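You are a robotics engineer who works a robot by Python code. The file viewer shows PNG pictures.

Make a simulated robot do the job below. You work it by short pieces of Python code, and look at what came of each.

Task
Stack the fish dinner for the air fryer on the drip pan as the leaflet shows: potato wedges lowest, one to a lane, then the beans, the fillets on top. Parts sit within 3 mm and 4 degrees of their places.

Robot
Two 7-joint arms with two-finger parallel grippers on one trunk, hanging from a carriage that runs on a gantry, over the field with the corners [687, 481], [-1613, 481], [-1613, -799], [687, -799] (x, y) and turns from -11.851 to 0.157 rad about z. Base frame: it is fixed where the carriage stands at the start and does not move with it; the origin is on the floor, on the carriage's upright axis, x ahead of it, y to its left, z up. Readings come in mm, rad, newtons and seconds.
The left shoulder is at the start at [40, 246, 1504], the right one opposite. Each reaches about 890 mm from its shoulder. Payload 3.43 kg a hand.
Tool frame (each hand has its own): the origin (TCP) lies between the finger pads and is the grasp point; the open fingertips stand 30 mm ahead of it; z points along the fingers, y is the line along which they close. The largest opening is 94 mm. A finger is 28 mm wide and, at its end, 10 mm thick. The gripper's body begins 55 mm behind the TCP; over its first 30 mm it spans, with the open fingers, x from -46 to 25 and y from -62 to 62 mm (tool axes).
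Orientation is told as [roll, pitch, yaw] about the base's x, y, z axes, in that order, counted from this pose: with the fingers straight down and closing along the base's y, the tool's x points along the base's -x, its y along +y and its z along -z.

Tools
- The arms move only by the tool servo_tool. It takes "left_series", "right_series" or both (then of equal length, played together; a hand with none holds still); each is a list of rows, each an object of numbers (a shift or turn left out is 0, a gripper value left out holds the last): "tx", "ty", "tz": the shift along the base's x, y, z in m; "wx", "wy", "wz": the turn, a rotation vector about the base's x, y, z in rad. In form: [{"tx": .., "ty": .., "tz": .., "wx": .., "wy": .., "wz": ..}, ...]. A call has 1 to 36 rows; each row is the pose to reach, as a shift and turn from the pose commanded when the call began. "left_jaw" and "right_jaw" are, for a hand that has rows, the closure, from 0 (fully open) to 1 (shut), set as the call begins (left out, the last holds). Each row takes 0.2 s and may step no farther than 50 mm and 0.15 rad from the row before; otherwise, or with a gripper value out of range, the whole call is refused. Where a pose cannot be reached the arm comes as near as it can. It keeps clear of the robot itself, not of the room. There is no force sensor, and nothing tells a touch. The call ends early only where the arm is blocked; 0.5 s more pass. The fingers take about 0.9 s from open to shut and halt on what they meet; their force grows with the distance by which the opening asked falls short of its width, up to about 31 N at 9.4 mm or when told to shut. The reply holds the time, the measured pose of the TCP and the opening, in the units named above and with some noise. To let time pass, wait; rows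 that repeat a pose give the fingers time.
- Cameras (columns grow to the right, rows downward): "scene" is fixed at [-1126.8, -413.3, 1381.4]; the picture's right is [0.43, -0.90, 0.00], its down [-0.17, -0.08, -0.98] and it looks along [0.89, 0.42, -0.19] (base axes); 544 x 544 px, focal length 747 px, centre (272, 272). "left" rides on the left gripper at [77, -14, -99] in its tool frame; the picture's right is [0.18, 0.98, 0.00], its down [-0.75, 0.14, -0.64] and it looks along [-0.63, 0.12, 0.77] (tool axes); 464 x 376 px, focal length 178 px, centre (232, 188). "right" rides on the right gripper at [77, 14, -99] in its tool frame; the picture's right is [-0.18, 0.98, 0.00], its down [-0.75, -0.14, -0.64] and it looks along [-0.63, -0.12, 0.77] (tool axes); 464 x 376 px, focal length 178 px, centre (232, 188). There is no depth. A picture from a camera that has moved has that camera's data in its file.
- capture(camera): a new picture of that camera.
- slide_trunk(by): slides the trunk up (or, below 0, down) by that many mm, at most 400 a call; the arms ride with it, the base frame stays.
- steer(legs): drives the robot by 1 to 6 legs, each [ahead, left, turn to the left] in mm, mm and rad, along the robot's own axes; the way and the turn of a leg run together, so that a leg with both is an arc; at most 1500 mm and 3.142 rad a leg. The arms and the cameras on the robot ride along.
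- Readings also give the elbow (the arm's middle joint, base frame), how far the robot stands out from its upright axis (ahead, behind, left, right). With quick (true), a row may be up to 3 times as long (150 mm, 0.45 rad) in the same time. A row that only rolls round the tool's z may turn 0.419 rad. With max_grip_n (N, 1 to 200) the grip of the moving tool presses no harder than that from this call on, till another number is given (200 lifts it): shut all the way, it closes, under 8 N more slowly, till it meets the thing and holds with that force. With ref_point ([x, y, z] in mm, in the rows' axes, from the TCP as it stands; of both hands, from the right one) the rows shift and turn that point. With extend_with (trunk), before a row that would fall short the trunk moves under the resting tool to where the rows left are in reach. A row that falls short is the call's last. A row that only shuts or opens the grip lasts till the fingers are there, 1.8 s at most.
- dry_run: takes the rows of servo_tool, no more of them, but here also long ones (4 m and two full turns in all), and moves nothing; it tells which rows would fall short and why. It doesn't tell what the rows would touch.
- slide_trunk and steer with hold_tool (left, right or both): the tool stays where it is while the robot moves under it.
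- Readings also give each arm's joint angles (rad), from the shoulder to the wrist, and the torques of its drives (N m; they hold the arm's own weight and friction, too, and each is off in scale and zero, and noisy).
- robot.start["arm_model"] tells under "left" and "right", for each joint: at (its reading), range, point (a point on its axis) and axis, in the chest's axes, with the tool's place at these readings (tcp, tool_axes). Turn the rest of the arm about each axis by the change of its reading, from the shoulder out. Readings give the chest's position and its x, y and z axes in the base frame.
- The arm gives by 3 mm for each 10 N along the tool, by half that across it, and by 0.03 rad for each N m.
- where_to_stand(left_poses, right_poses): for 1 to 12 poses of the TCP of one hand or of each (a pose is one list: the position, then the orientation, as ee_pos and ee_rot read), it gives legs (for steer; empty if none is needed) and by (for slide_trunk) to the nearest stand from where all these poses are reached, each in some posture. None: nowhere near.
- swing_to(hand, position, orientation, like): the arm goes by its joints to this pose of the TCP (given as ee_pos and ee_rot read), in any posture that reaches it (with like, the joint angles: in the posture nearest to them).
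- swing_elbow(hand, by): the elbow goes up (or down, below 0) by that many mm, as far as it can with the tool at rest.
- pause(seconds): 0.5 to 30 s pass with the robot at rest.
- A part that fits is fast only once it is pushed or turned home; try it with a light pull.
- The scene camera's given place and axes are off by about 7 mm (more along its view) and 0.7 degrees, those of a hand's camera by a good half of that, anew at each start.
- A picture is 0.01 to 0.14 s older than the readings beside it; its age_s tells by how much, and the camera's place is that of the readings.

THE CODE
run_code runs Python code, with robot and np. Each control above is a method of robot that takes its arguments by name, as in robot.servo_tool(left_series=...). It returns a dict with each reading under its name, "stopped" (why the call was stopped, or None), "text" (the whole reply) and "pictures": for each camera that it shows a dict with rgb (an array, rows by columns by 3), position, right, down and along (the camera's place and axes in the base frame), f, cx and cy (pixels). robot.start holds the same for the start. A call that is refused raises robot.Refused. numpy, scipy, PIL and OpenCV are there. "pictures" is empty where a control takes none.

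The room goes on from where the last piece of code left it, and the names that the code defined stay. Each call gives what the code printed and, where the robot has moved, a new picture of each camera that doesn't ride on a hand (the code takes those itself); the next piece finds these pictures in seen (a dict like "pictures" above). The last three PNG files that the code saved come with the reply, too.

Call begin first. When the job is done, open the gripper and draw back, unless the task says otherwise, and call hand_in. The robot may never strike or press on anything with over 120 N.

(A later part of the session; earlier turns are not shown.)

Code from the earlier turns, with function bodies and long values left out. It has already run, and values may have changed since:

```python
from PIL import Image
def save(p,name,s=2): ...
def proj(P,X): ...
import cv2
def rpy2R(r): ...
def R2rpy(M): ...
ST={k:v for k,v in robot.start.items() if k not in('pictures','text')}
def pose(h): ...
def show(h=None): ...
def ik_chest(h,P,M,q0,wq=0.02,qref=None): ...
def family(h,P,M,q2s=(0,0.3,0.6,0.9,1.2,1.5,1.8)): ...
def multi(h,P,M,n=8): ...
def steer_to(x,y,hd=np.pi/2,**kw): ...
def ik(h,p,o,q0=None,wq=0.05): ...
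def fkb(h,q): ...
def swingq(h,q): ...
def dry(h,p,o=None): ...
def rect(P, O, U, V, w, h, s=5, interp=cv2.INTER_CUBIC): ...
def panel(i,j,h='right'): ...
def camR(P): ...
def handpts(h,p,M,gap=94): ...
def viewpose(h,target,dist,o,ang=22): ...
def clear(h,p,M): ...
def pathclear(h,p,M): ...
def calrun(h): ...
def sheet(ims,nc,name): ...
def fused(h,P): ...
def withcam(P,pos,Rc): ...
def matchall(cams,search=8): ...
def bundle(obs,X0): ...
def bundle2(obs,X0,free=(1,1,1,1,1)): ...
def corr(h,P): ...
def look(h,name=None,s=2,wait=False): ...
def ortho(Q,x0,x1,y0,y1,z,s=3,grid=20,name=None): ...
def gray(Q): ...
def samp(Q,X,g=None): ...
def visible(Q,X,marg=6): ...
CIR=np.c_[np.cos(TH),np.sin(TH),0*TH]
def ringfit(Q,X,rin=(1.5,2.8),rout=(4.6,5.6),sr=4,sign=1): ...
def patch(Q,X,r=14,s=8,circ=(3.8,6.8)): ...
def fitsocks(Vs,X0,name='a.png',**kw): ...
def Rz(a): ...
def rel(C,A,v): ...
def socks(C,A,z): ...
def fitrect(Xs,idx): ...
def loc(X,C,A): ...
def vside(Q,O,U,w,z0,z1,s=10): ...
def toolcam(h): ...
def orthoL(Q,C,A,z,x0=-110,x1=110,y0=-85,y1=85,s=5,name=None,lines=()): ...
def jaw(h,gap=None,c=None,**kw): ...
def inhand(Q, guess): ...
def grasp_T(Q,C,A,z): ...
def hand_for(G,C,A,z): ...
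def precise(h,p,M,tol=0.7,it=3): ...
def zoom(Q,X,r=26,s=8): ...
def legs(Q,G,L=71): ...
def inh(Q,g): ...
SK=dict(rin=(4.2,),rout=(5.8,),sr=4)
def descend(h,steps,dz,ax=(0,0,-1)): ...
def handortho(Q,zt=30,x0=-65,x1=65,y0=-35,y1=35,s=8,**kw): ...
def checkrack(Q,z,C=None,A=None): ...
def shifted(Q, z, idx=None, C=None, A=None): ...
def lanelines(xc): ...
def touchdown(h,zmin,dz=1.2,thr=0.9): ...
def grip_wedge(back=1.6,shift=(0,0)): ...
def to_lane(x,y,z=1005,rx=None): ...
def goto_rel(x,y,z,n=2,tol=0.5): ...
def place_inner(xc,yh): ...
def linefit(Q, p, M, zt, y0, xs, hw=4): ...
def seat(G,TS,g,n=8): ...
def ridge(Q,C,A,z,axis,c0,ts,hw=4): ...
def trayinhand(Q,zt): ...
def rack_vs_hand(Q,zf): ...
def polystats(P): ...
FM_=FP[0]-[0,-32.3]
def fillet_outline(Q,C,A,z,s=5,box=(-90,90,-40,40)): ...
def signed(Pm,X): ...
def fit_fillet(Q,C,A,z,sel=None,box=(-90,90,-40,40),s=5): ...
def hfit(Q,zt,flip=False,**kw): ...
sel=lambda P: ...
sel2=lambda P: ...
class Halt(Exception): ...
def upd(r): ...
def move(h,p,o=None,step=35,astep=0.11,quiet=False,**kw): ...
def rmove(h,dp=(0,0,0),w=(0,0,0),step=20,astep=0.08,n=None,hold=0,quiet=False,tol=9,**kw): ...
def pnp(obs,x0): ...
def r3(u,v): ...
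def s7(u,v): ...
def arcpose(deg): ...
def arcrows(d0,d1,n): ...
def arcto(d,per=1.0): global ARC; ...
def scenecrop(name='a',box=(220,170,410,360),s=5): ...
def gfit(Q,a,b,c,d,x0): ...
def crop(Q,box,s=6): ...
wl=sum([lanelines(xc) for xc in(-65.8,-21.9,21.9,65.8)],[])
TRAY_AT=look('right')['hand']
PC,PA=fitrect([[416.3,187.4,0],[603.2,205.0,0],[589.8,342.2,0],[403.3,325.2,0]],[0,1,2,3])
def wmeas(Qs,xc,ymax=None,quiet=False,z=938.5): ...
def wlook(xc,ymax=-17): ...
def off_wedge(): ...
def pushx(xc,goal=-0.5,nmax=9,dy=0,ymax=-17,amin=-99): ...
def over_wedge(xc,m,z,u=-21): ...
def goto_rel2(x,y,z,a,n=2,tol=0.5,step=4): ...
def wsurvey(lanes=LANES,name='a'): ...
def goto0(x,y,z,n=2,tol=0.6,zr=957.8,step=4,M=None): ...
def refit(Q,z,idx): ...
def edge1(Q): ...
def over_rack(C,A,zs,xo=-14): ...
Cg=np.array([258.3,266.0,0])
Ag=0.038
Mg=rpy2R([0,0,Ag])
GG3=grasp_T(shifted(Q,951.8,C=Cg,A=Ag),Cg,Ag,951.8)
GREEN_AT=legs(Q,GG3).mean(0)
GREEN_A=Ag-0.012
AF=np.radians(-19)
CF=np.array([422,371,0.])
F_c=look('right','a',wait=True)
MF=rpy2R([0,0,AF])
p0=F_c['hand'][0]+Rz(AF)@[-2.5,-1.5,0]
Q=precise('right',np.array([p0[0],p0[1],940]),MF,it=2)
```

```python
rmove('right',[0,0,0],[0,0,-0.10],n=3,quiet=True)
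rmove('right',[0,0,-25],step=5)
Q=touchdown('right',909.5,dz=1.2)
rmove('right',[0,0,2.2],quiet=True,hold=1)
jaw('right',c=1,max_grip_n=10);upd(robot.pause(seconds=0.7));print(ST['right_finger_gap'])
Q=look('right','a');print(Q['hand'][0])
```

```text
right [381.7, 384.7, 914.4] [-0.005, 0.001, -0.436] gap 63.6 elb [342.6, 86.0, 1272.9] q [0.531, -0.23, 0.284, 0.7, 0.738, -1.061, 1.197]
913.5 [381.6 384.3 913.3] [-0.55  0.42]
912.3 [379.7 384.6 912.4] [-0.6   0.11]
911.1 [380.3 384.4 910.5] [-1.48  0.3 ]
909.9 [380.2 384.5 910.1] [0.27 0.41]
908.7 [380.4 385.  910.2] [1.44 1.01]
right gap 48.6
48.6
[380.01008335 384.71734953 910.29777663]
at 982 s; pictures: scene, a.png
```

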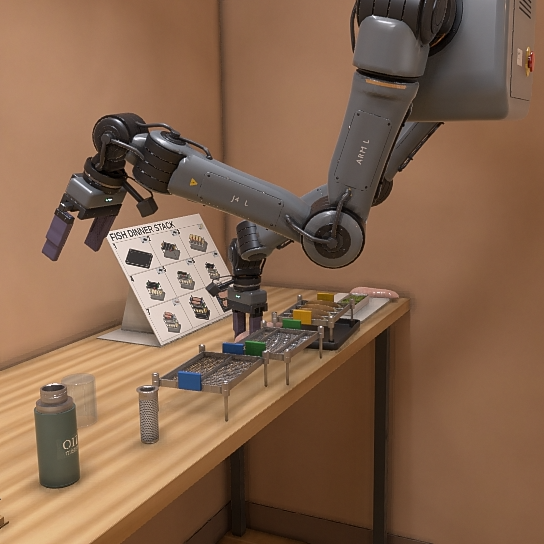

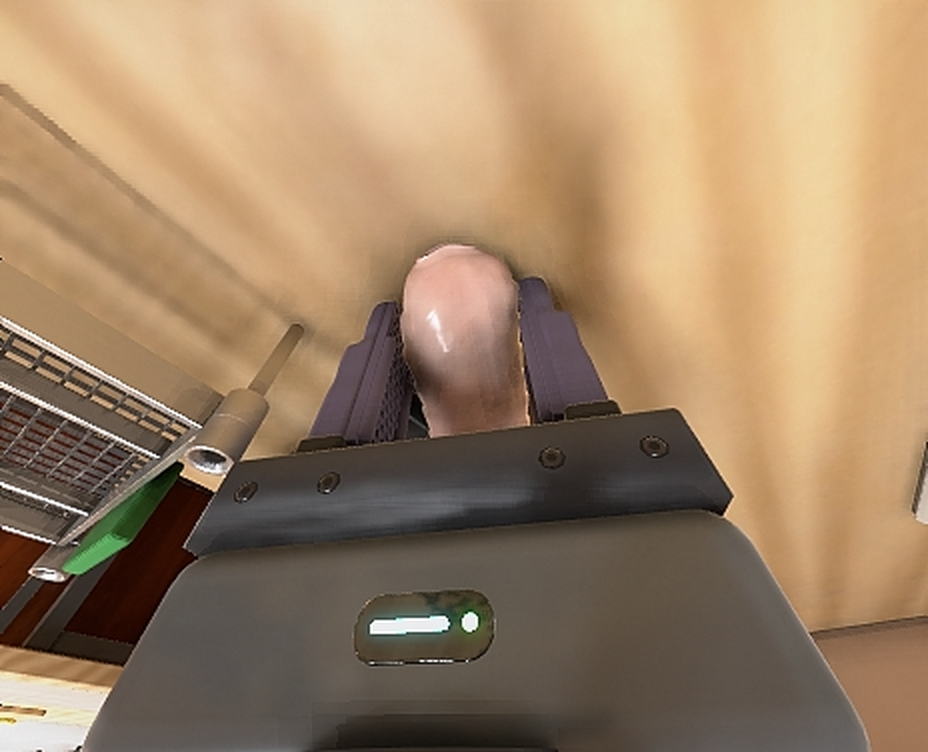

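```python
rmove('right',[0,0,4.5],step=1.5,quiet=True,hold=1);Qa=look('right');print(ST['right_finger_gap'])
rmove('right',[-18,20,0],[0,0,0.22],n=14,hold=1);Qb=look('right');print(ST['right_finger_gap'])
sheet([crop(Q_,(130,80,340,240),4) for Q_ in(Qa,Qb)],2,'a.png');scenecrop('c',box=(200,260,380,380),s=6)
```

```text
48.6
right [363.1, 403.9, 915.3] [-0.005, 0.005, -0.215] gap 48.6 elb [346.8, 104.3, 1285.5] q [0.604, -0.209, 0.237, 0.56, 0.625, -1.045, 1.148]
48.6
at 986 s; pictures: scene, a.png, c.png
```

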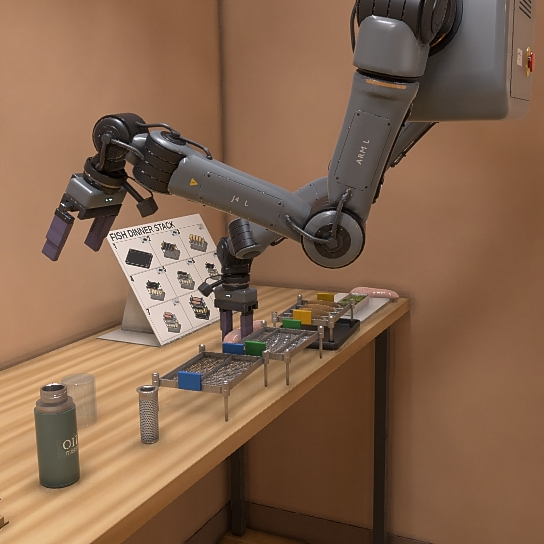

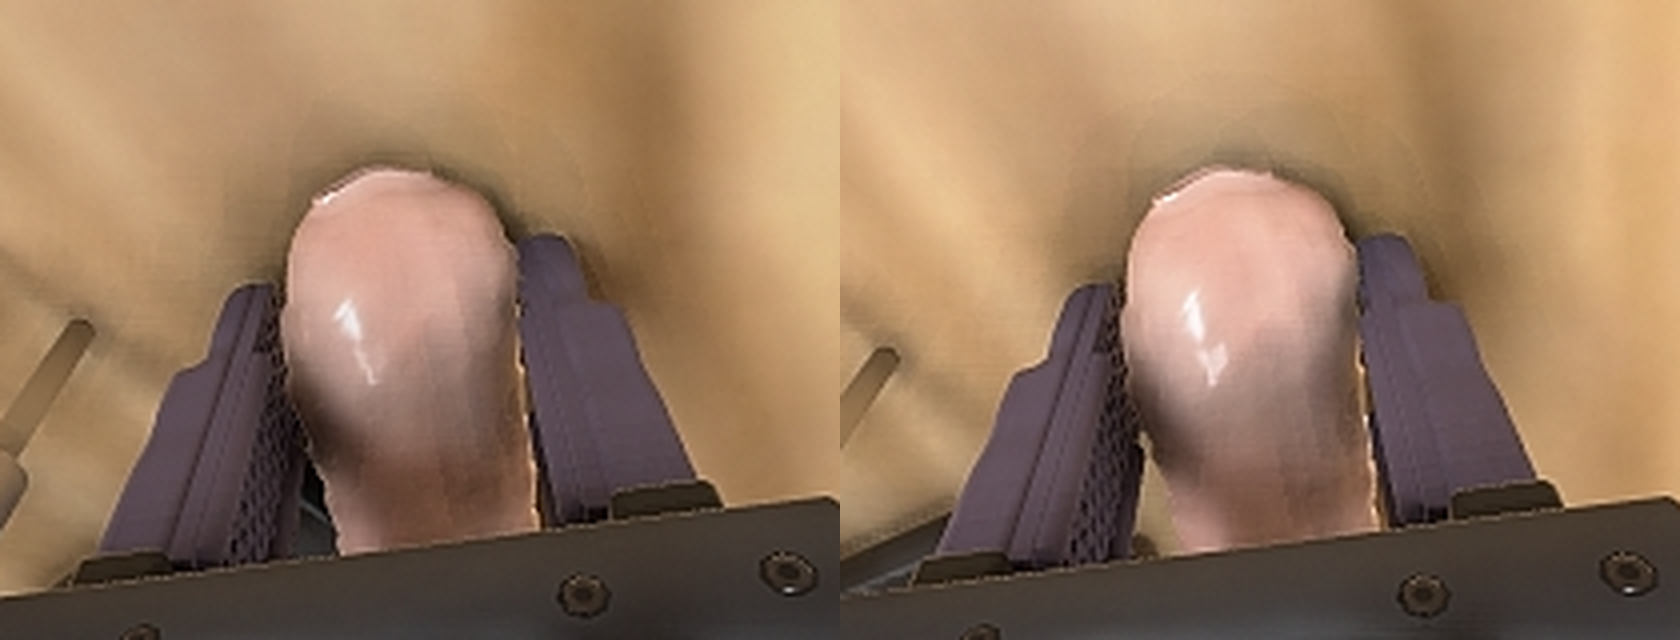

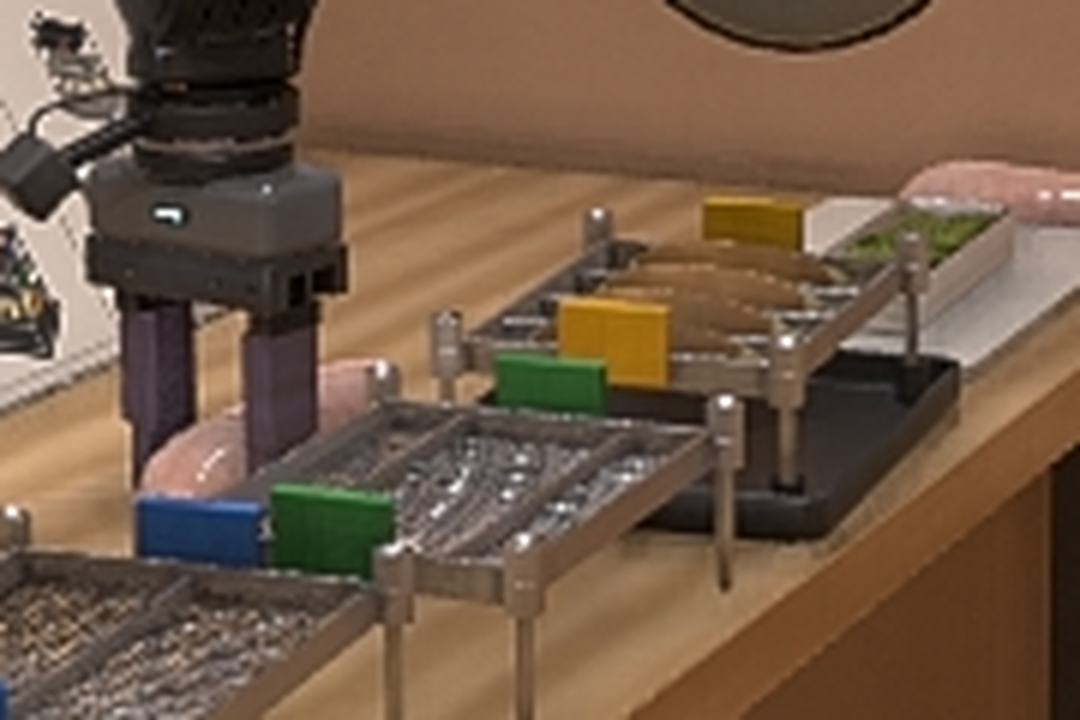

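```python
steer_to(120,-112);show();print(ST['right_finger_gap'])
rmove('right',[0,-6,3],[0,0,0.15],n=8,quiet=True)
p,M=pose('right');A=R2rpy(M)[2]
rmove('right',[0,0,0],Rz(A)@[0,0.14,0],n=8,hold=1,ref_point=[0,0,-30])
Q=touchdown('right',909,dz=1.2,thr=0.6)
rmove('right',[0,0,2],quiet=True,hold=1)
Q=look('right','a');scenecrop('c',box=(170,260,350,380),s=6)
```

```text
robot [120.2, -109.9, 1.567] [118.2, -112.0, 1544.6]
left [-212.4, 445.6, 1210.5] [0.002, -0.549, 1.572] gap 94.2 elb [-101.0, 38.4, 1222.1] q [0.239, -0.11, 0.347, 1.888, -0.218, -1.56, -0.143]
right [316.0, 439.9, 914.9] [-0.005, 0.005, -0.217] gap 48.6 elb [299.8, 141.7, 1288.8] q [0.604, -0.209, 0.237, 0.56, 0.625, -1.045, 1.148]
48.6
right [322.1, 434.9, 917.3] [-0.003, 0.15, -0.068] gap 48.6 elb [304.9, 120.7, 1274.7] q [0.534, -0.208, 0.342, 0.716, 0.51, -1.155, 0.967]
916.7 [321.  434.6 916.3] [-0.08 -0.19]
915.5 [320.8 433.3 915.5] [-0.46 -0.04]
914.3 [321.7 434.1 915.6] [0.67 0.36]
913.1 [321.2 433.5 912.4] [-0.05  0.1 ]
911.9 [321.1 434.7 912.6] [0.52 0.55]
910.7 [320.9 434.5 912.3] [ 2.36 -0.14]
909.5 [321.  435.3 912.3] [2.67 0.74]
at 996 s; pictures: scene, a.png, c.png
```

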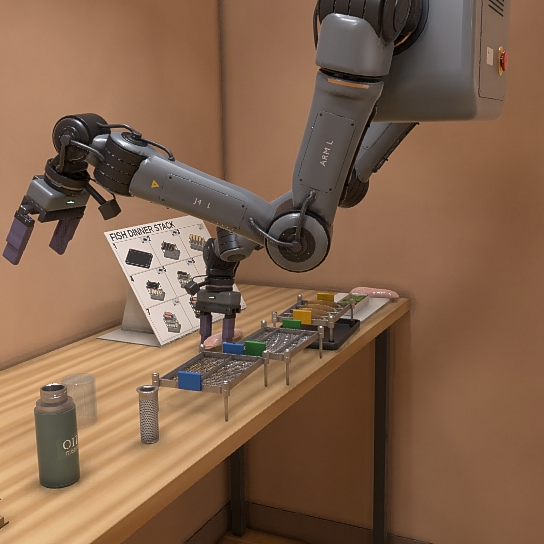

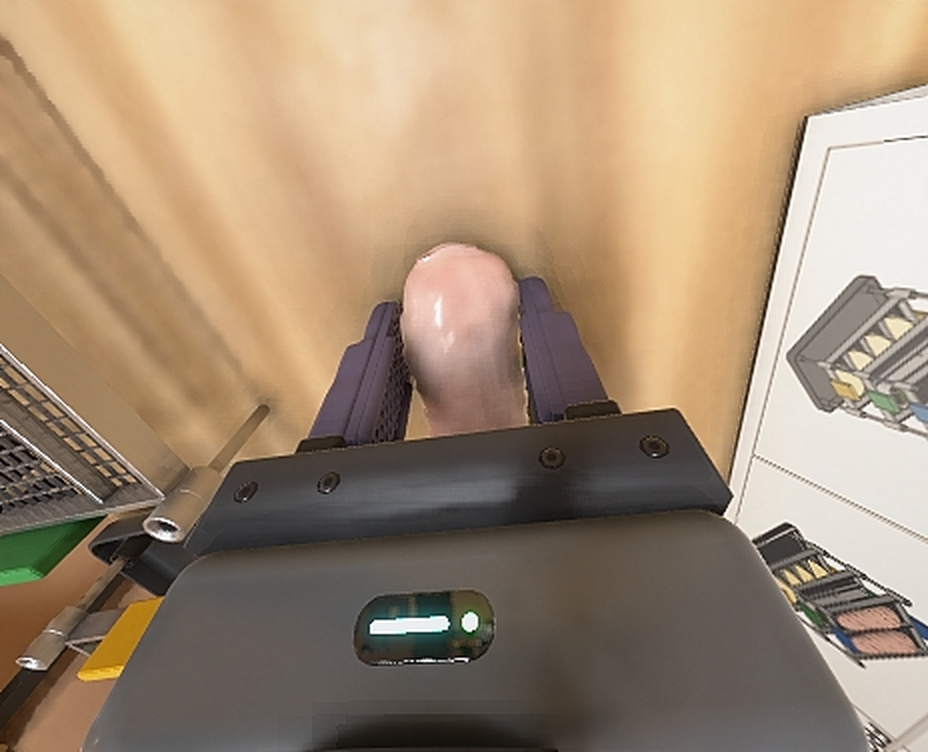

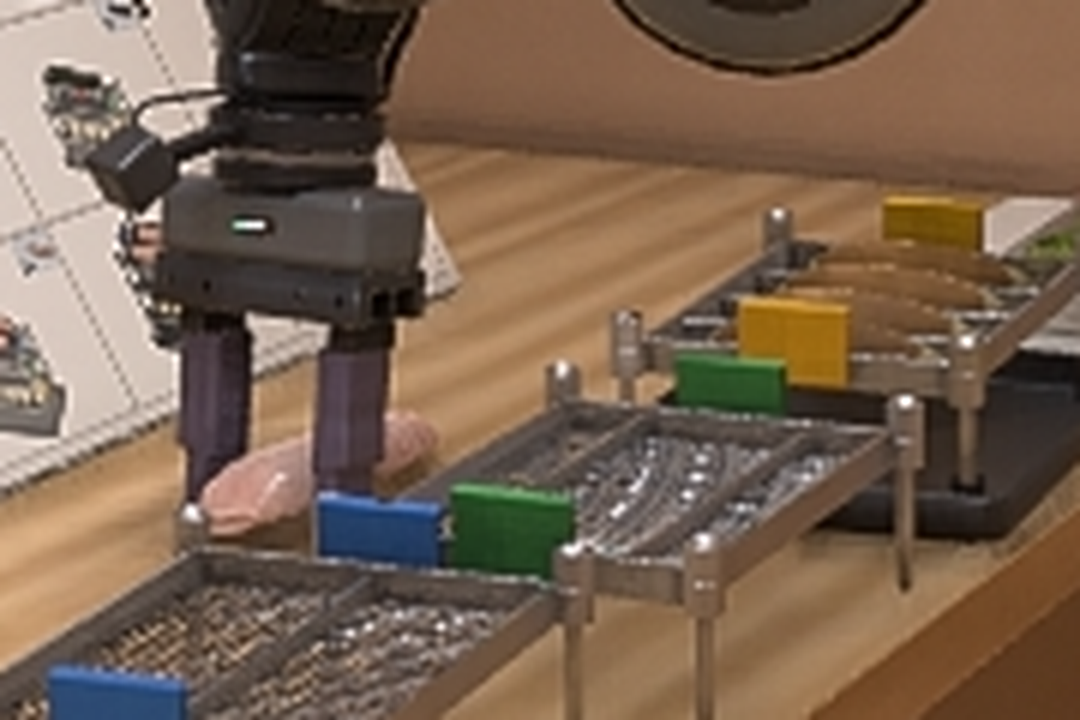

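```python
rmove('right',[0,0,0.8],quiet=True)
jaw('right',gap=56);jaw('right',gap=70)
rmove('right',[0,0,40],step=8,quiet=True)
move('right',[370,432,990],[0,0,0.03],step=12)
Q=look('right','a',wait=True)
dx,dy,da,im=fit_fillet(Q,[357,436,0],0.04,888.8,box=(-95,95,-45,45));Image.fromarray(im).save('b.png')
F1C=rel([357,436],0.04,[dx,dy,0]);F1A=0.04+da;print(F1C,F1A)
```

```text
right gap 55.8
right gap 70.0
right [371.8, 433.2, 988.6] [0.0, 0.002, 0.033] gap 70.0 elb [332.6, 95.2, 1249.9] q [0.431, -0.098, 0.021, 1.031, 0.744, -1.428, 0.822]
dx,dy,deg,grow [-0.8  -3.39 -3.27  1.92] med 0.26
[356.34034485 432.58181848   0.        ] -0.017064472939820927
at 1004 s; pictures: scene, a.png, b.png
```

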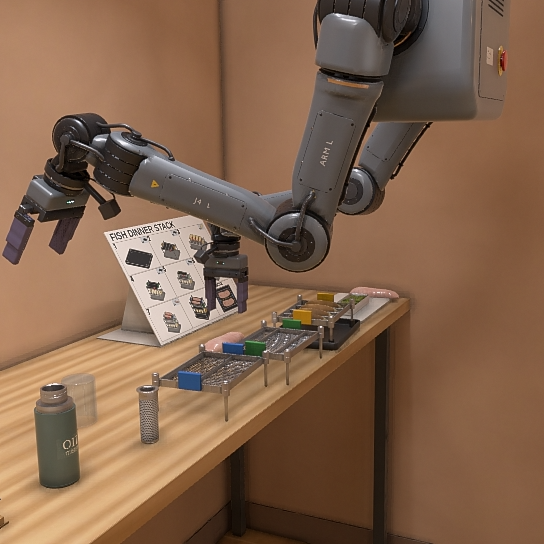

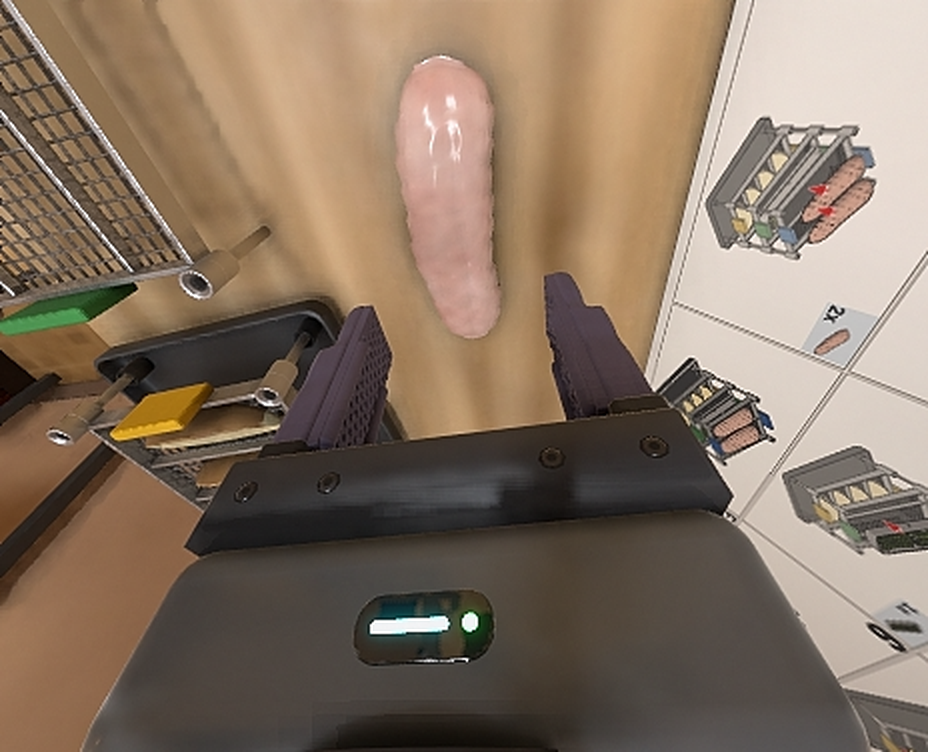

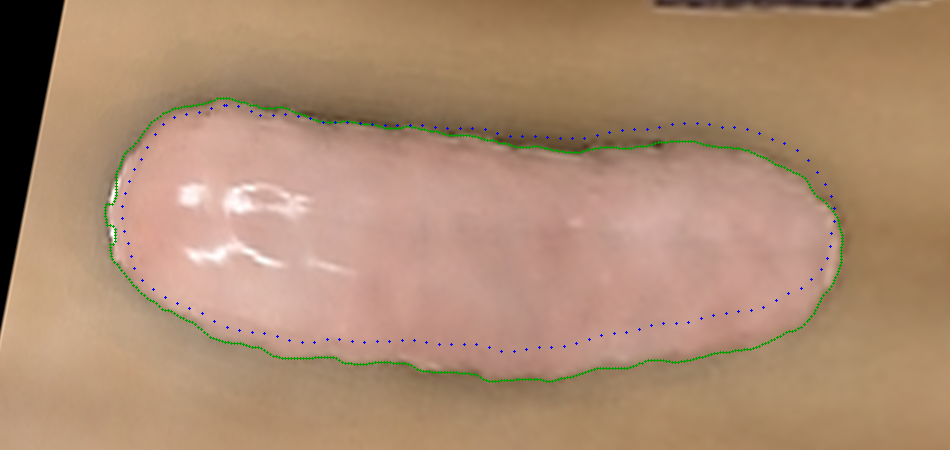

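```python
move('right',[370,432,1025],[0,0,0.05],step=12)
jaw('right',gap=94)
steer_to(262,-280);show()
Vs=[]
for x,y in((-15,0),(20,-15),(110,0),(150,10)):
    move('right',rel(PC,PA,[x,y,1022]),[0,0,PA],step=20,quiet=True);Vs.append(look('right',wait=True))
Xs=fitsocks(Vs,socks(PC,PA,957.8),name='b.png',**SK)
print(fitrect(Xs,[0,1,2,3]),PC,PA)
orthoL(shifted(Vs[0],957.8),PC,PA,938,lines=wl,name='a')
```

```text
right [368.8, 430.5, 1025.5] [-0.001, 0.0, 0.04] gap 70.0 elb [346.9, 91.3, 1246.0] q [0.408, -0.042, -0.099, 1.162, 0.827, -1.574, 0.808]
right gap 93.9
robot [263.8, -272.0, 1.569] [266.1, -275.4, 1544.6]
left [-65.9, 282.9, 1210.7] [0.002, -0.549, 1.572] gap 94.2 elb [45.0, -126.1, 1222.4] q [0.239, -0.11, 0.347, 1.888, -0.218, -1.56, -0.143]
right [515.6, 267.7, 1025.5] [0.0, 0.003, 0.051] gap 93.9 elb [494.6, -72.8, 1245.9] q [0.407, -0.042, -0.099, 1.162, 0.824, -1.574, 0.805]
    [416.2 188.2 957.8] 0.39    [603.  202.6 957.8] 0.26    [603.2 203.8 957.8] 0.37    [603.4 205.1 957.8] 0.47
 (array([604.1, 202.9, 955.8]), [1.0, 0.0, 1.0])
    [590.7 341.8 957.8] 0.32    [591.1 342.1 957.8] 0.48
 (array([591.3, 342.5, 956. ]), [0.1, 0.1])
    [403.4 324.5 957.8] 0.56C [503.63 264.43] A 0.0893 res [[-0.2, 0.1], [0.7, -1.2], [0.2, 1.0], [-0.7, 0.1]]
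(array([503.63055393, 264.43412112,   0.        ]), np.float64(0.08934460279377293)) [503.15 264.95   0.  ] 0.0935593884223872
at 1015 s; pictures: scene, b.png, a.png
```

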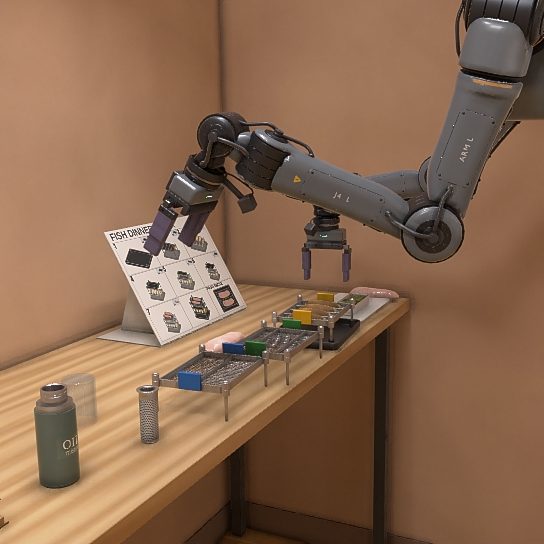

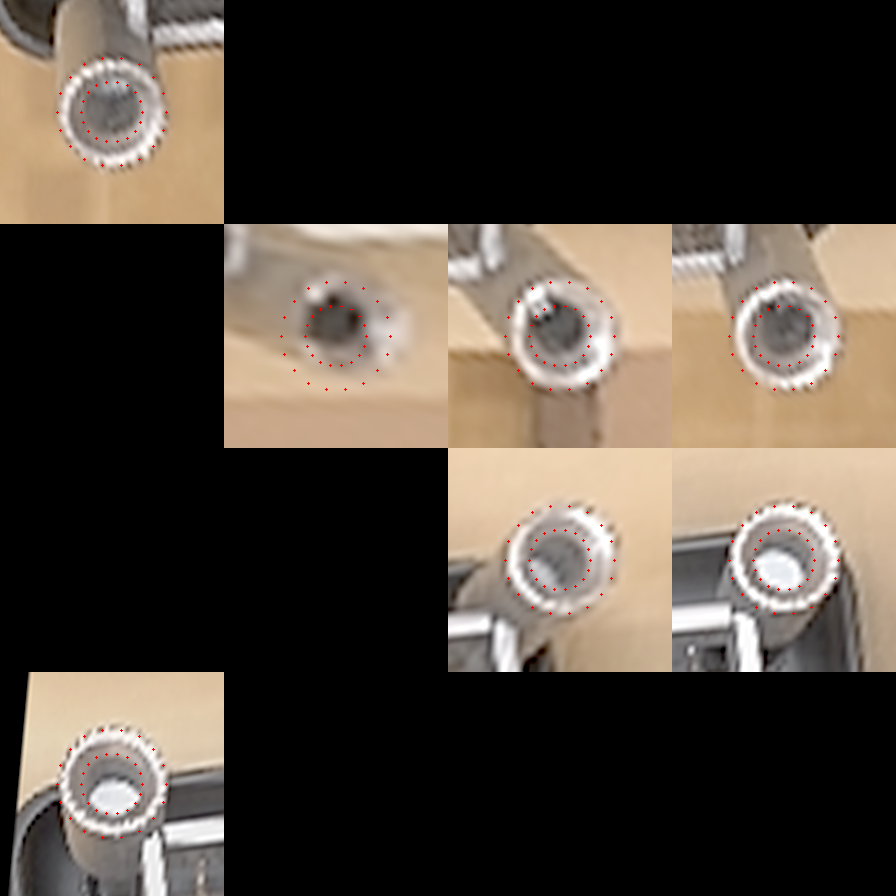

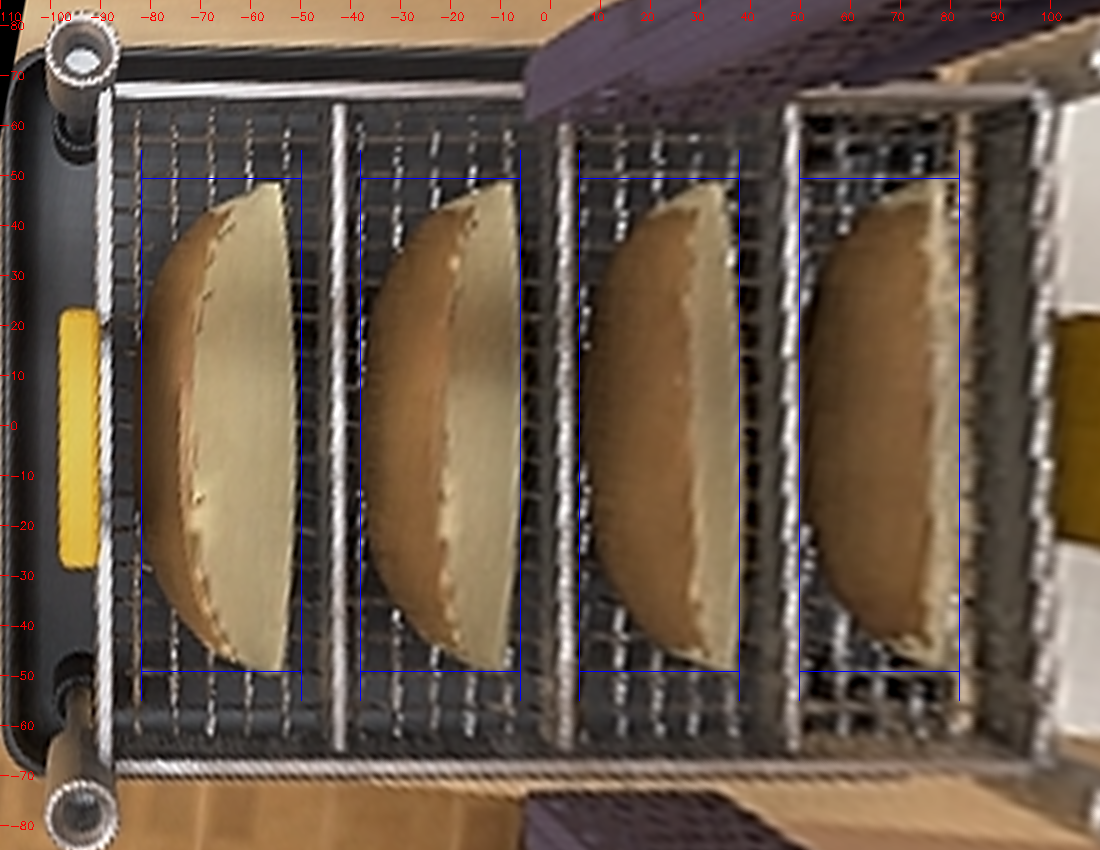

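```python
PC,PA=fitrect([[416.2,188.2,0],[603.4,205.1,0],[591.1,342.1,0],[403.4,324.5,0]],[0,1,2,3])
move('right',rel(PC,PA,[0,0,1025]),[0,0,PA],step=25,quiet=True)
jaw('right',gap=80)
steer_to(10,-290);show()
Cg,Ag,Q=over_rack(GREEN_AT,GREEN_A,951.8);print(GREEN_AT,GREEN_A)
```

```text
C [503.52 264.98] A 0.0917 res [[-0.0, 0.5], [-0.0, 0.2], [0.3, -0.2], [-0.2, -0.6]]
right gap 81.9
robot [8.1, -288.3, 1.567] [8.0, -288.3, 1544.4]
left [-326.4, 266.5, 1210.5] [0.001, -0.548, 1.576] gap 94.2 elb [-212.9, -140.0, 1224.3] q [0.239, -0.11, 0.347, 1.888, -0.218, -1.56, -0.143]
right [243.3, 248.6, 1024.0] [0.001, -0.001, 0.095] gap 81.9 elb [233.5, -90.0, 1241.8] q [0.389, -0.049, -0.127, 1.183, 0.841, -1.576, 0.777]
[[-0.2  0.4  0. ]
 [-0.3 -0.7  0. ]]
[(np.float64(0.0005), np.float64(-63.48), np.float64(0.03)), (np.float64(0.0276), np.float64(65.59), np.float64(0.72))]
[249.7 251.8 951.8] 0.0269 0.0354
[250.00243174 251.03580393 880.80078541] 0.026
at 1025 s; pictures: scene
```

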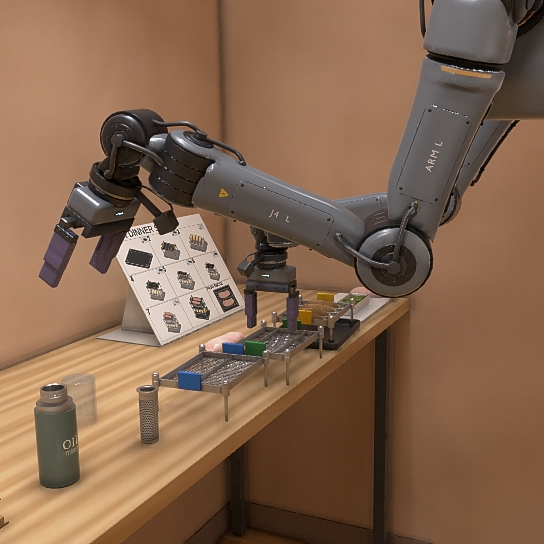

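```python
Cg=np.array([249.8,251.0,0]);Ag=0.027;Mg=rpy2R([0,0,Ag])
Q=precise('right',rel(Cg,Ag,[-14,0,985]),Mg,it=2)
rmove('right',[0,0,-19],step=5,quiet=True)
Q=touchdown('right',959.5)
rmove('right',[0,0,2.0],quiet=True,hold=1)
jaw('right',c=1.0,max_grip_n=28);upd(robot.pause(seconds=0.6));print(ST['right_finger_gap'])
def held_rack(Q,zs):
    # pose of the held rack: square to the hand, placed by its two sockets next to the camera
    p,M=Q['hand'];zt=p[2]-zs;g=np.array([[80,-69,zt],[80,69,zt]]);X=g@M.T+p
    r=[ringfit(Q,x,**SK) for x in X];c=(np.array([a for a,b in r])-p)@M;print('sockets in hand',c.round(2).tolist(),[round(float(b),2) for a,b in r])
    A=R2rpy(M)[2];cc=p+M@[0,0,zt+9.2];print([ridge(Q,cc,A,cc[2],0,y,np.arange(-70,10,8),hw=3) for y in(-64.1,64.1)],[ridge(Q,cc,A,cc[2],1,-75,np.array([-55,-47,-39,39,47,55]),hw=4)])
    return c
Q=look('right');c=held_rack(Q,951.8);print(Q['hand'][0],R2rpy(Q['hand'][1]))
GG4=grasp_T(shifted(Q,951.8,C=Cg,A=Ag),Cg,Ag,951.8);print(GG4);gG=c[:1]
rmove('right',[0,0,10],step=2.5,quiet=True);print(inh(look('right'),gG))
rmove('right',[0,0,100],step=12)
Q=look('right','a',wait=True);print(legs(Q,GG4).round(1),inh(Q,gG))
```

```text
err [ 0.8 -0.2  0.7] [ 0.0056  0.0044 -0.0037]
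964.6 [235.4 250.  964. ] [0.85 0.  ]
963.4 [236.4 249.8 964. ] [0.13 0.03]
962.2 [237.1 251.1 962.9] [0.33 0.31]
961.0 [237.1 250.2 961.4] [0.48 0.8 ]
959.8 [237.3 250.5 961.6] [2.28 1.11]
right gap 67.4
67.4
sockets in hand [[80.28, -67.99, 8.51], [80.62, 67.91, 8.51]] [0.55, 0.27]
[(np.float64(-0.0003), np.float64(-62.39), np.float64(0.08)), (np.float64(-0.0048), np.float64(63.25), np.float64(0.08))] [(np.float64(-0.0053), np.float64(-75.99), np.float64(0.01))]
[236.12179395 250.30896577 960.31047163] [0.00362189 0.00280794 0.02281576]
(array([-13.43714701,   1.35469026,   8.47773648]), array([[-0.9999873 ,  0.00418422,  0.00280794],
       [ 0.00419437,  0.99998464,  0.00362186],
       [-0.00279274,  0.0036336 , -0.9999895 ]]))
[[-0.0, 0.0, -0.0]]
right [237.1, 250.4, 1073.0] [0.003, 0.004, 0.023] gap 67.4 elb [259.7, -86.2, 1245.1] q [0.415, 0.044, -0.291, 1.295, 0.967, -1.761, 0.845]
[[157.6 180.5 992.6]
 [345.6 185.9 992.4]
 [341.6 323.9 992.3]
 [153.7 318.5 992.4]] [[0.1, 0.0, 0.0]]
at 1039 s; pictures: scene, a.png
```

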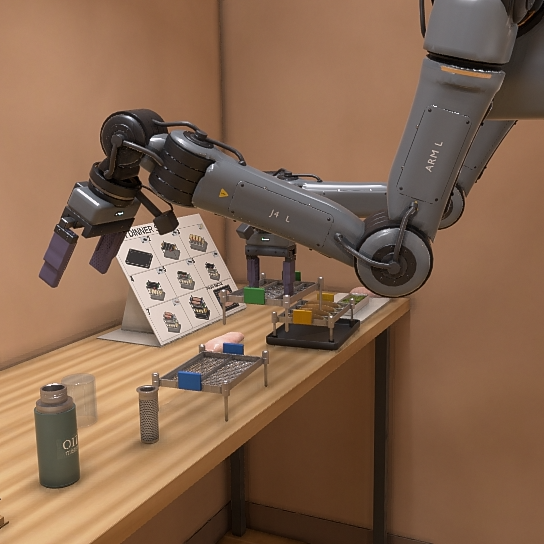

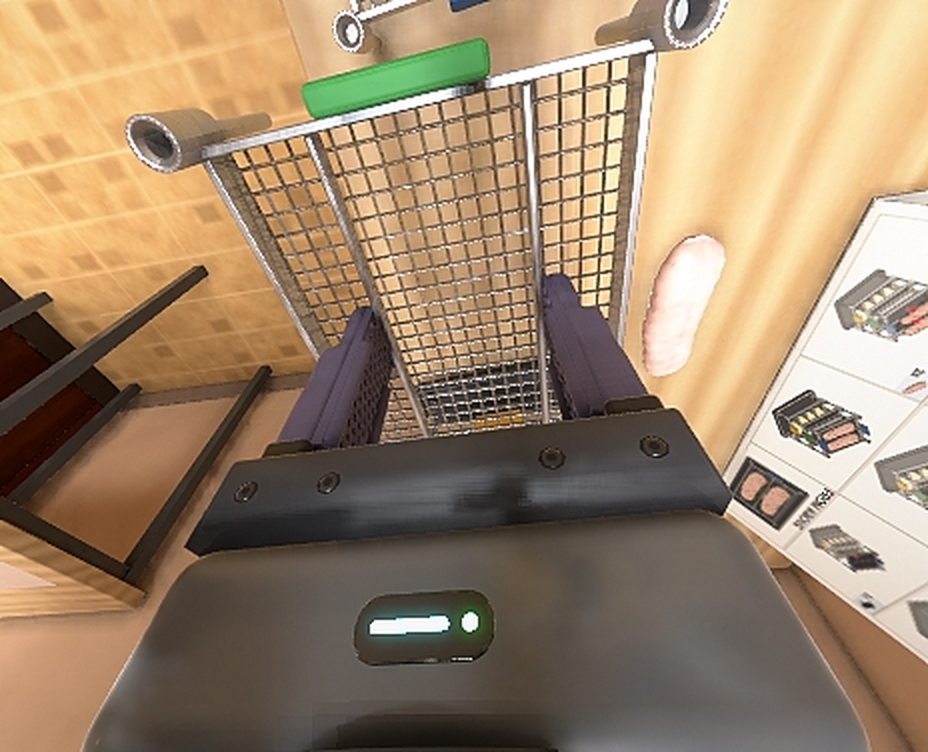

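```python
R_=GG4[1]@Rz(-0.0042);print(R_.round(4));GG4=(np.array([-13.5,0.0,10.0]),R_)
steer_to(266,-280);show()
p,M=hand_for(GG4,PC,PA,957.8+71+22);move('right',p,M,step=8,astep=0.03)
Q=look('right',wait=True);print((legs(Q,GG4)-socks(PC,PA,957.8)).round(1))
def legpics(Q,G,zs,name='b'):
    ims=[]
    for i in(0,3):
        X=socks(PC,PA,zs)[i];L=legs(Q,G)[i];u,v=proj(Q,X);u0,v0=int(u)-22,int(v)-22
        im=crop(Q,(u0,v0,u0+44,v0+44),12).copy()
        for P,col in((X+CIR*6.0,(255,0,0)),(L+CIR*2.0,(0,0,255))):
            for q in proj(Q,P): cv2.circle(im,(int((q[0]-u0+.5)*12),int((q[1]-v0+.5)*12)),2,col,-1)
        ims.append(im)
    sheet(ims,2,name+'.png')
p,M=hand_for(GG4,PC,PA,957.8+71+5);Q=precise('right',p,M);print((legs(Q,GG4)-socks(PC,PA,957.8)).round(1),inh(Q,gG))
legpics(Q,GG4,957.8);save(Q,'a.png');scenecrop('c',box=(250,250,380,360),s=7)
```

```text
[[-1.     -0.      0.0028]
 [-0.      1.      0.0036]
 [-0.0028  0.0036 -1.    ]]
robot [264.4, -284.9, 1.565] [269.3, -282.7, 1544.5]
left [-59.7, 276.3, 1209.8] [0.003, -0.549, 1.569] gap 94.2 elb [49.7, -132.2, 1221.5] q [0.239, -0.11, 0.347, 1.888, -0.218, -1.56, -0.143]
right [502.0, 254.1, 1071.1] [0.002, 0.005, 0.017] gap 67.4 elb [519.7, -83.1, 1248.2] q [0.415, 0.042, -0.29, 1.293, 0.967, -1.759, 0.845]
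right [490.4, 262.8, 1061.4] [0.002, -0.005, 0.087] gap 67.4 elb [506.8, -71.4, 1251.0] q [0.433, -0.005, -0.264, 1.23, 0.92, -1.698, 0.805]
[[-0.7  0.3 22.3]
 [-0.7 -0.4 23.4]
 [-0.1 -0.3 23.3]
 [-0.2  0.3 22.2]]
err [-1.5  0.6 -0.3] [ 0.0047  0.001  -0.001 ]
[[-1.7  1.1  4.4]
 [-1.7  0.9  4.3]
 [-1.5  0.9  4.9]
 [-1.6  1.1  5. ]] [[0.2, 0.0, 0.0]]
at 1045 s; pictures: scene, b.png, a.png, c.png
```

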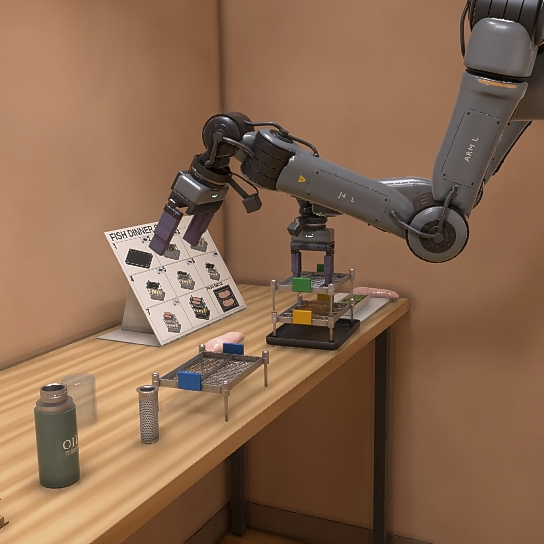

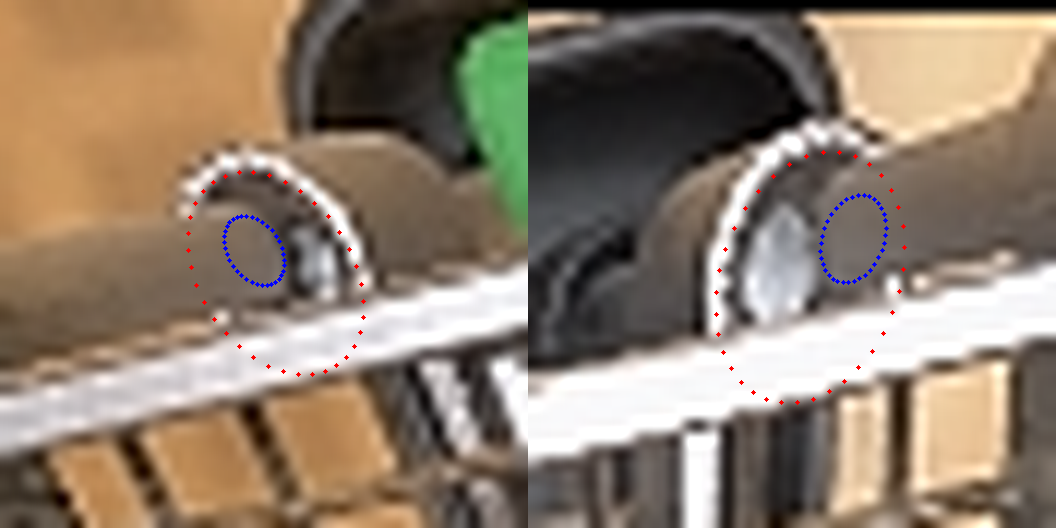

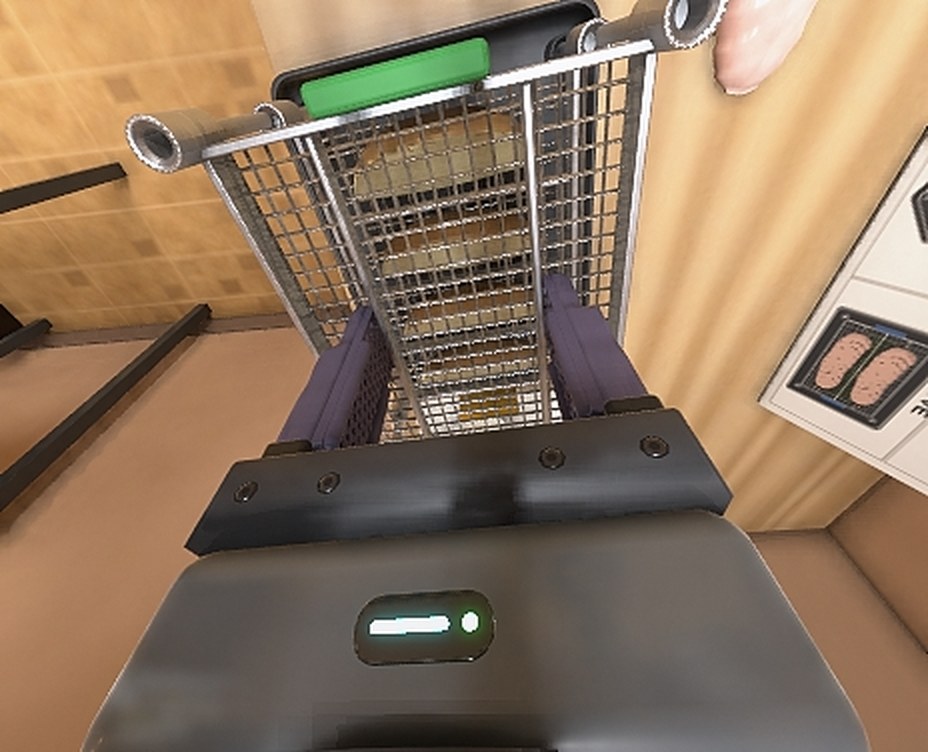

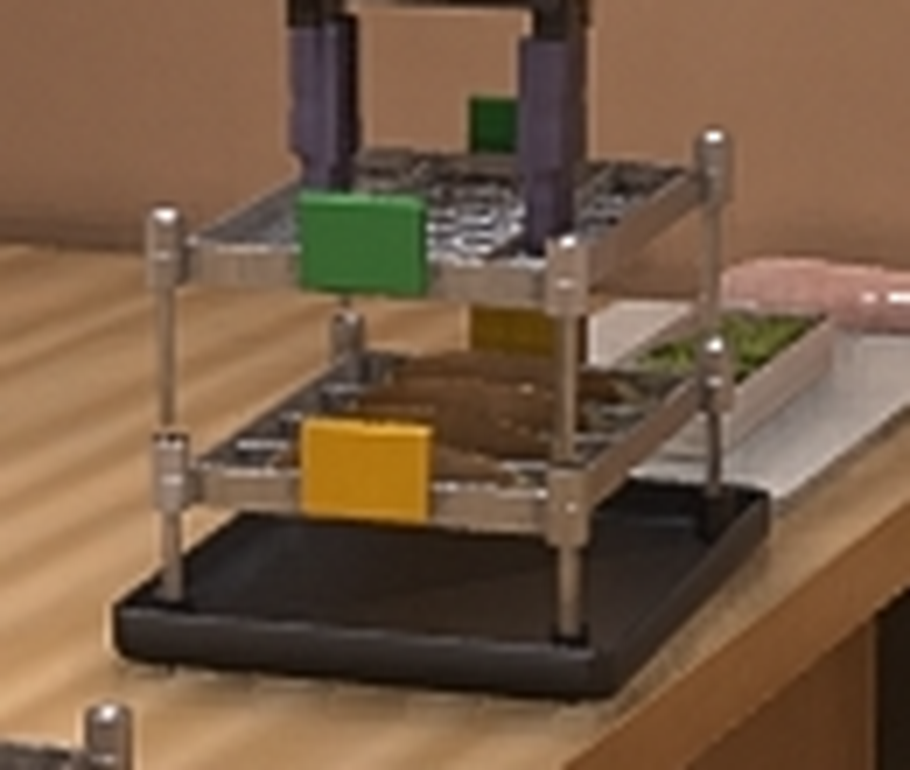

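```python
rmove('right',[0.8,-0.8,-1.5],quiet=True,hold=1)
TS=socks(PC,PA,957.8)
def seat2(G,TS,g,n=12):
    base=np.array(ST['right_joint torques'])
    for i in range(n):
        l=legs(look('right'),G)-TS;dz=3 if l[:,2].mean()>-7 else 1.3
        rmove('right',[0,0,-dz],step=1.5,quiet=True,hold=1)
        Q=look('right');l=legs(Q,G)-TS;dr=(base-np.array(ST['right_joint torques']))
        print(i,l.mean(0).round(1),l[:,2].round(1),inh(Q,g),dr[[0,1,3,4,5]].round(2))
        if dr[3]>1.0 or dr[0]>2.2: break
    return Q
Q=seat2(GG4,TS,gG);scenecrop('c',box=(250,250,380,360),s=7)
```

```text
0 [ 0.6 -0.5  0.1] [-0.2 -0.2  0.4  0.4] [[0.2, 0.0, 0.0]] [ 0.16  0.34 -0.38 -0.15  0.04]
1 [ 0.5 -1.  -3.7] [-3.9 -4.  -3.5 -3.4] [[0.2, 0.0, 0.0]] [ 0.12  0.02 -0.25 -0.01  0.  ]
2 [-0.3  0.  -5.5] [-5.8 -5.8 -5.3 -5.2] [[0.1, 0.0, 0.0]] [ 0.08  0.13 -0.18  0.09  0.06]
3 [-0.3  0.3 -9.5] [-9.8 -9.8 -9.2 -9.2] [[0.2, 0.0, 0.0]] [ 0.14  0.56 -0.12  0.04  0.1 ]
4 [ -0.5   0.3 -10.4] [-10.8 -10.7 -10.1 -10.2] [[0.2, 0.0, 0.0]] [0.28 0.69 0.14 0.12 0.1 ]
5 [ -0.3   0.  -11. ] [-10.9 -11.2 -11.2 -10.9] [[0.1, 0.1, 0.0]] [ 0.39 -0.57  0.57  0.1   0.17]
6 [ -0.5  -0.1 -11.5] [-11.3 -11.8 -11.7 -11.3] [[0.1, 0.0, 0.0]] [ 2.21 -0.6   1.88  0.09 -0.04]
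at 1051 s; pictures: scene, c.png
```

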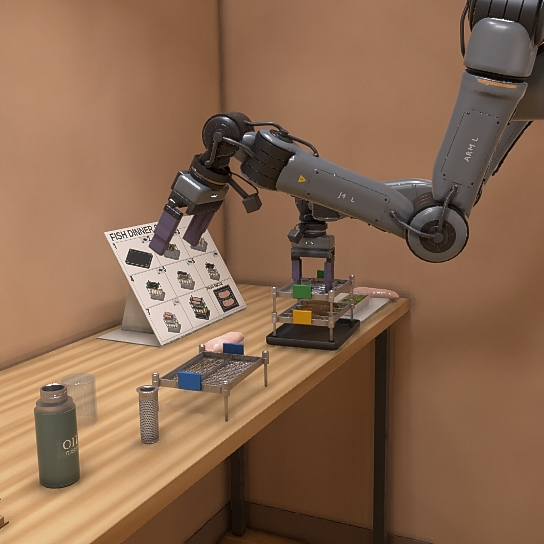

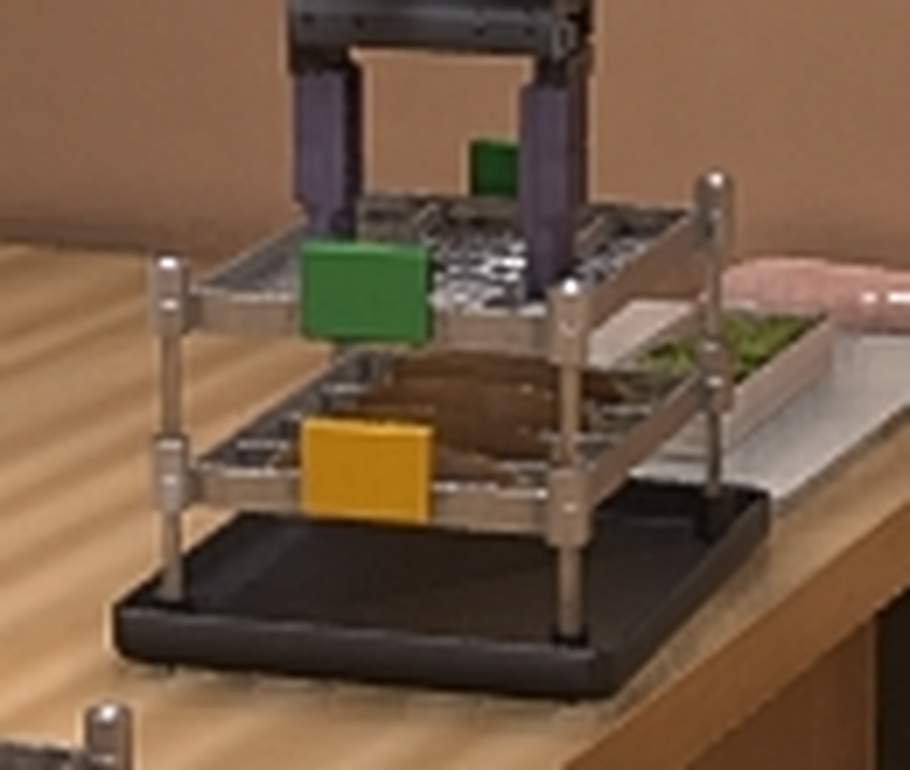

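```python
rmove('right',[0,0,1.5],quiet=True,hold=1)
jaw('right',gap=80)
rmove('right',[0,0,25],step=6,quiet=True)
Q=look('right',wait=True);checkrack(Q,1017.8)
orthoL(shifted(Q,1017.8),PC,PA,938,lines=wl,name='a')
rmove('right',[0,0,28],step=10)
assert pose('right')[0][2]>1070
steer_to(490,-280);show()
pT,MT=TRAY_AT;AT=R2rpy(MT)[2];print(pT,AT)
move('right',[pT[0],pT[1],1075],[0,0,AT],step=12)
```

```text
right gap 80.3
  socket 0 [ 0.5 -1.   0. ] 0.47
  socket 3 [ 0.8 -1.3  0. ] 0.37
right [491.0, 262.8, 1078.9] [0.007, 0.004, 0.09] gap 80.7 elb [520.3, -73.0, 1249.0] q [0.44, 0.031, -0.302, 1.281, 0.934, -1.768, 0.815]
robot [488.2, -278.0, 1.573] [491.7, -278.1, 1543.4]
left [158.5, 277.4, 1209.4] [0.001, -0.548, 1.574] gap 94.2 elb [270.8, -131.1, 1222.7] q [0.239, -0.11, 0.347, 1.888, -0.218, -1.56, -0.143]
right [709.4, 268.4, 1078.8] [0.004, 0.007, 0.095] gap 80.7 elb [740.6, -67.1, 1249.1] q [0.438, 0.031, -0.302, 1.279, 0.934, -1.768, 0.815]
[764.95817325 264.77244622 935.73966665] 0.042201859371495634
right [765.1, 264.2, 1077.0] [-0.001, -0.004, 0.044] gap 80.7 elb [761.8, -73.1, 1247.5] q [0.419, 0.082, -0.211, 1.29, 0.923, -1.766, 0.775]
at 1060 s; pictures: scene, a.png
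```

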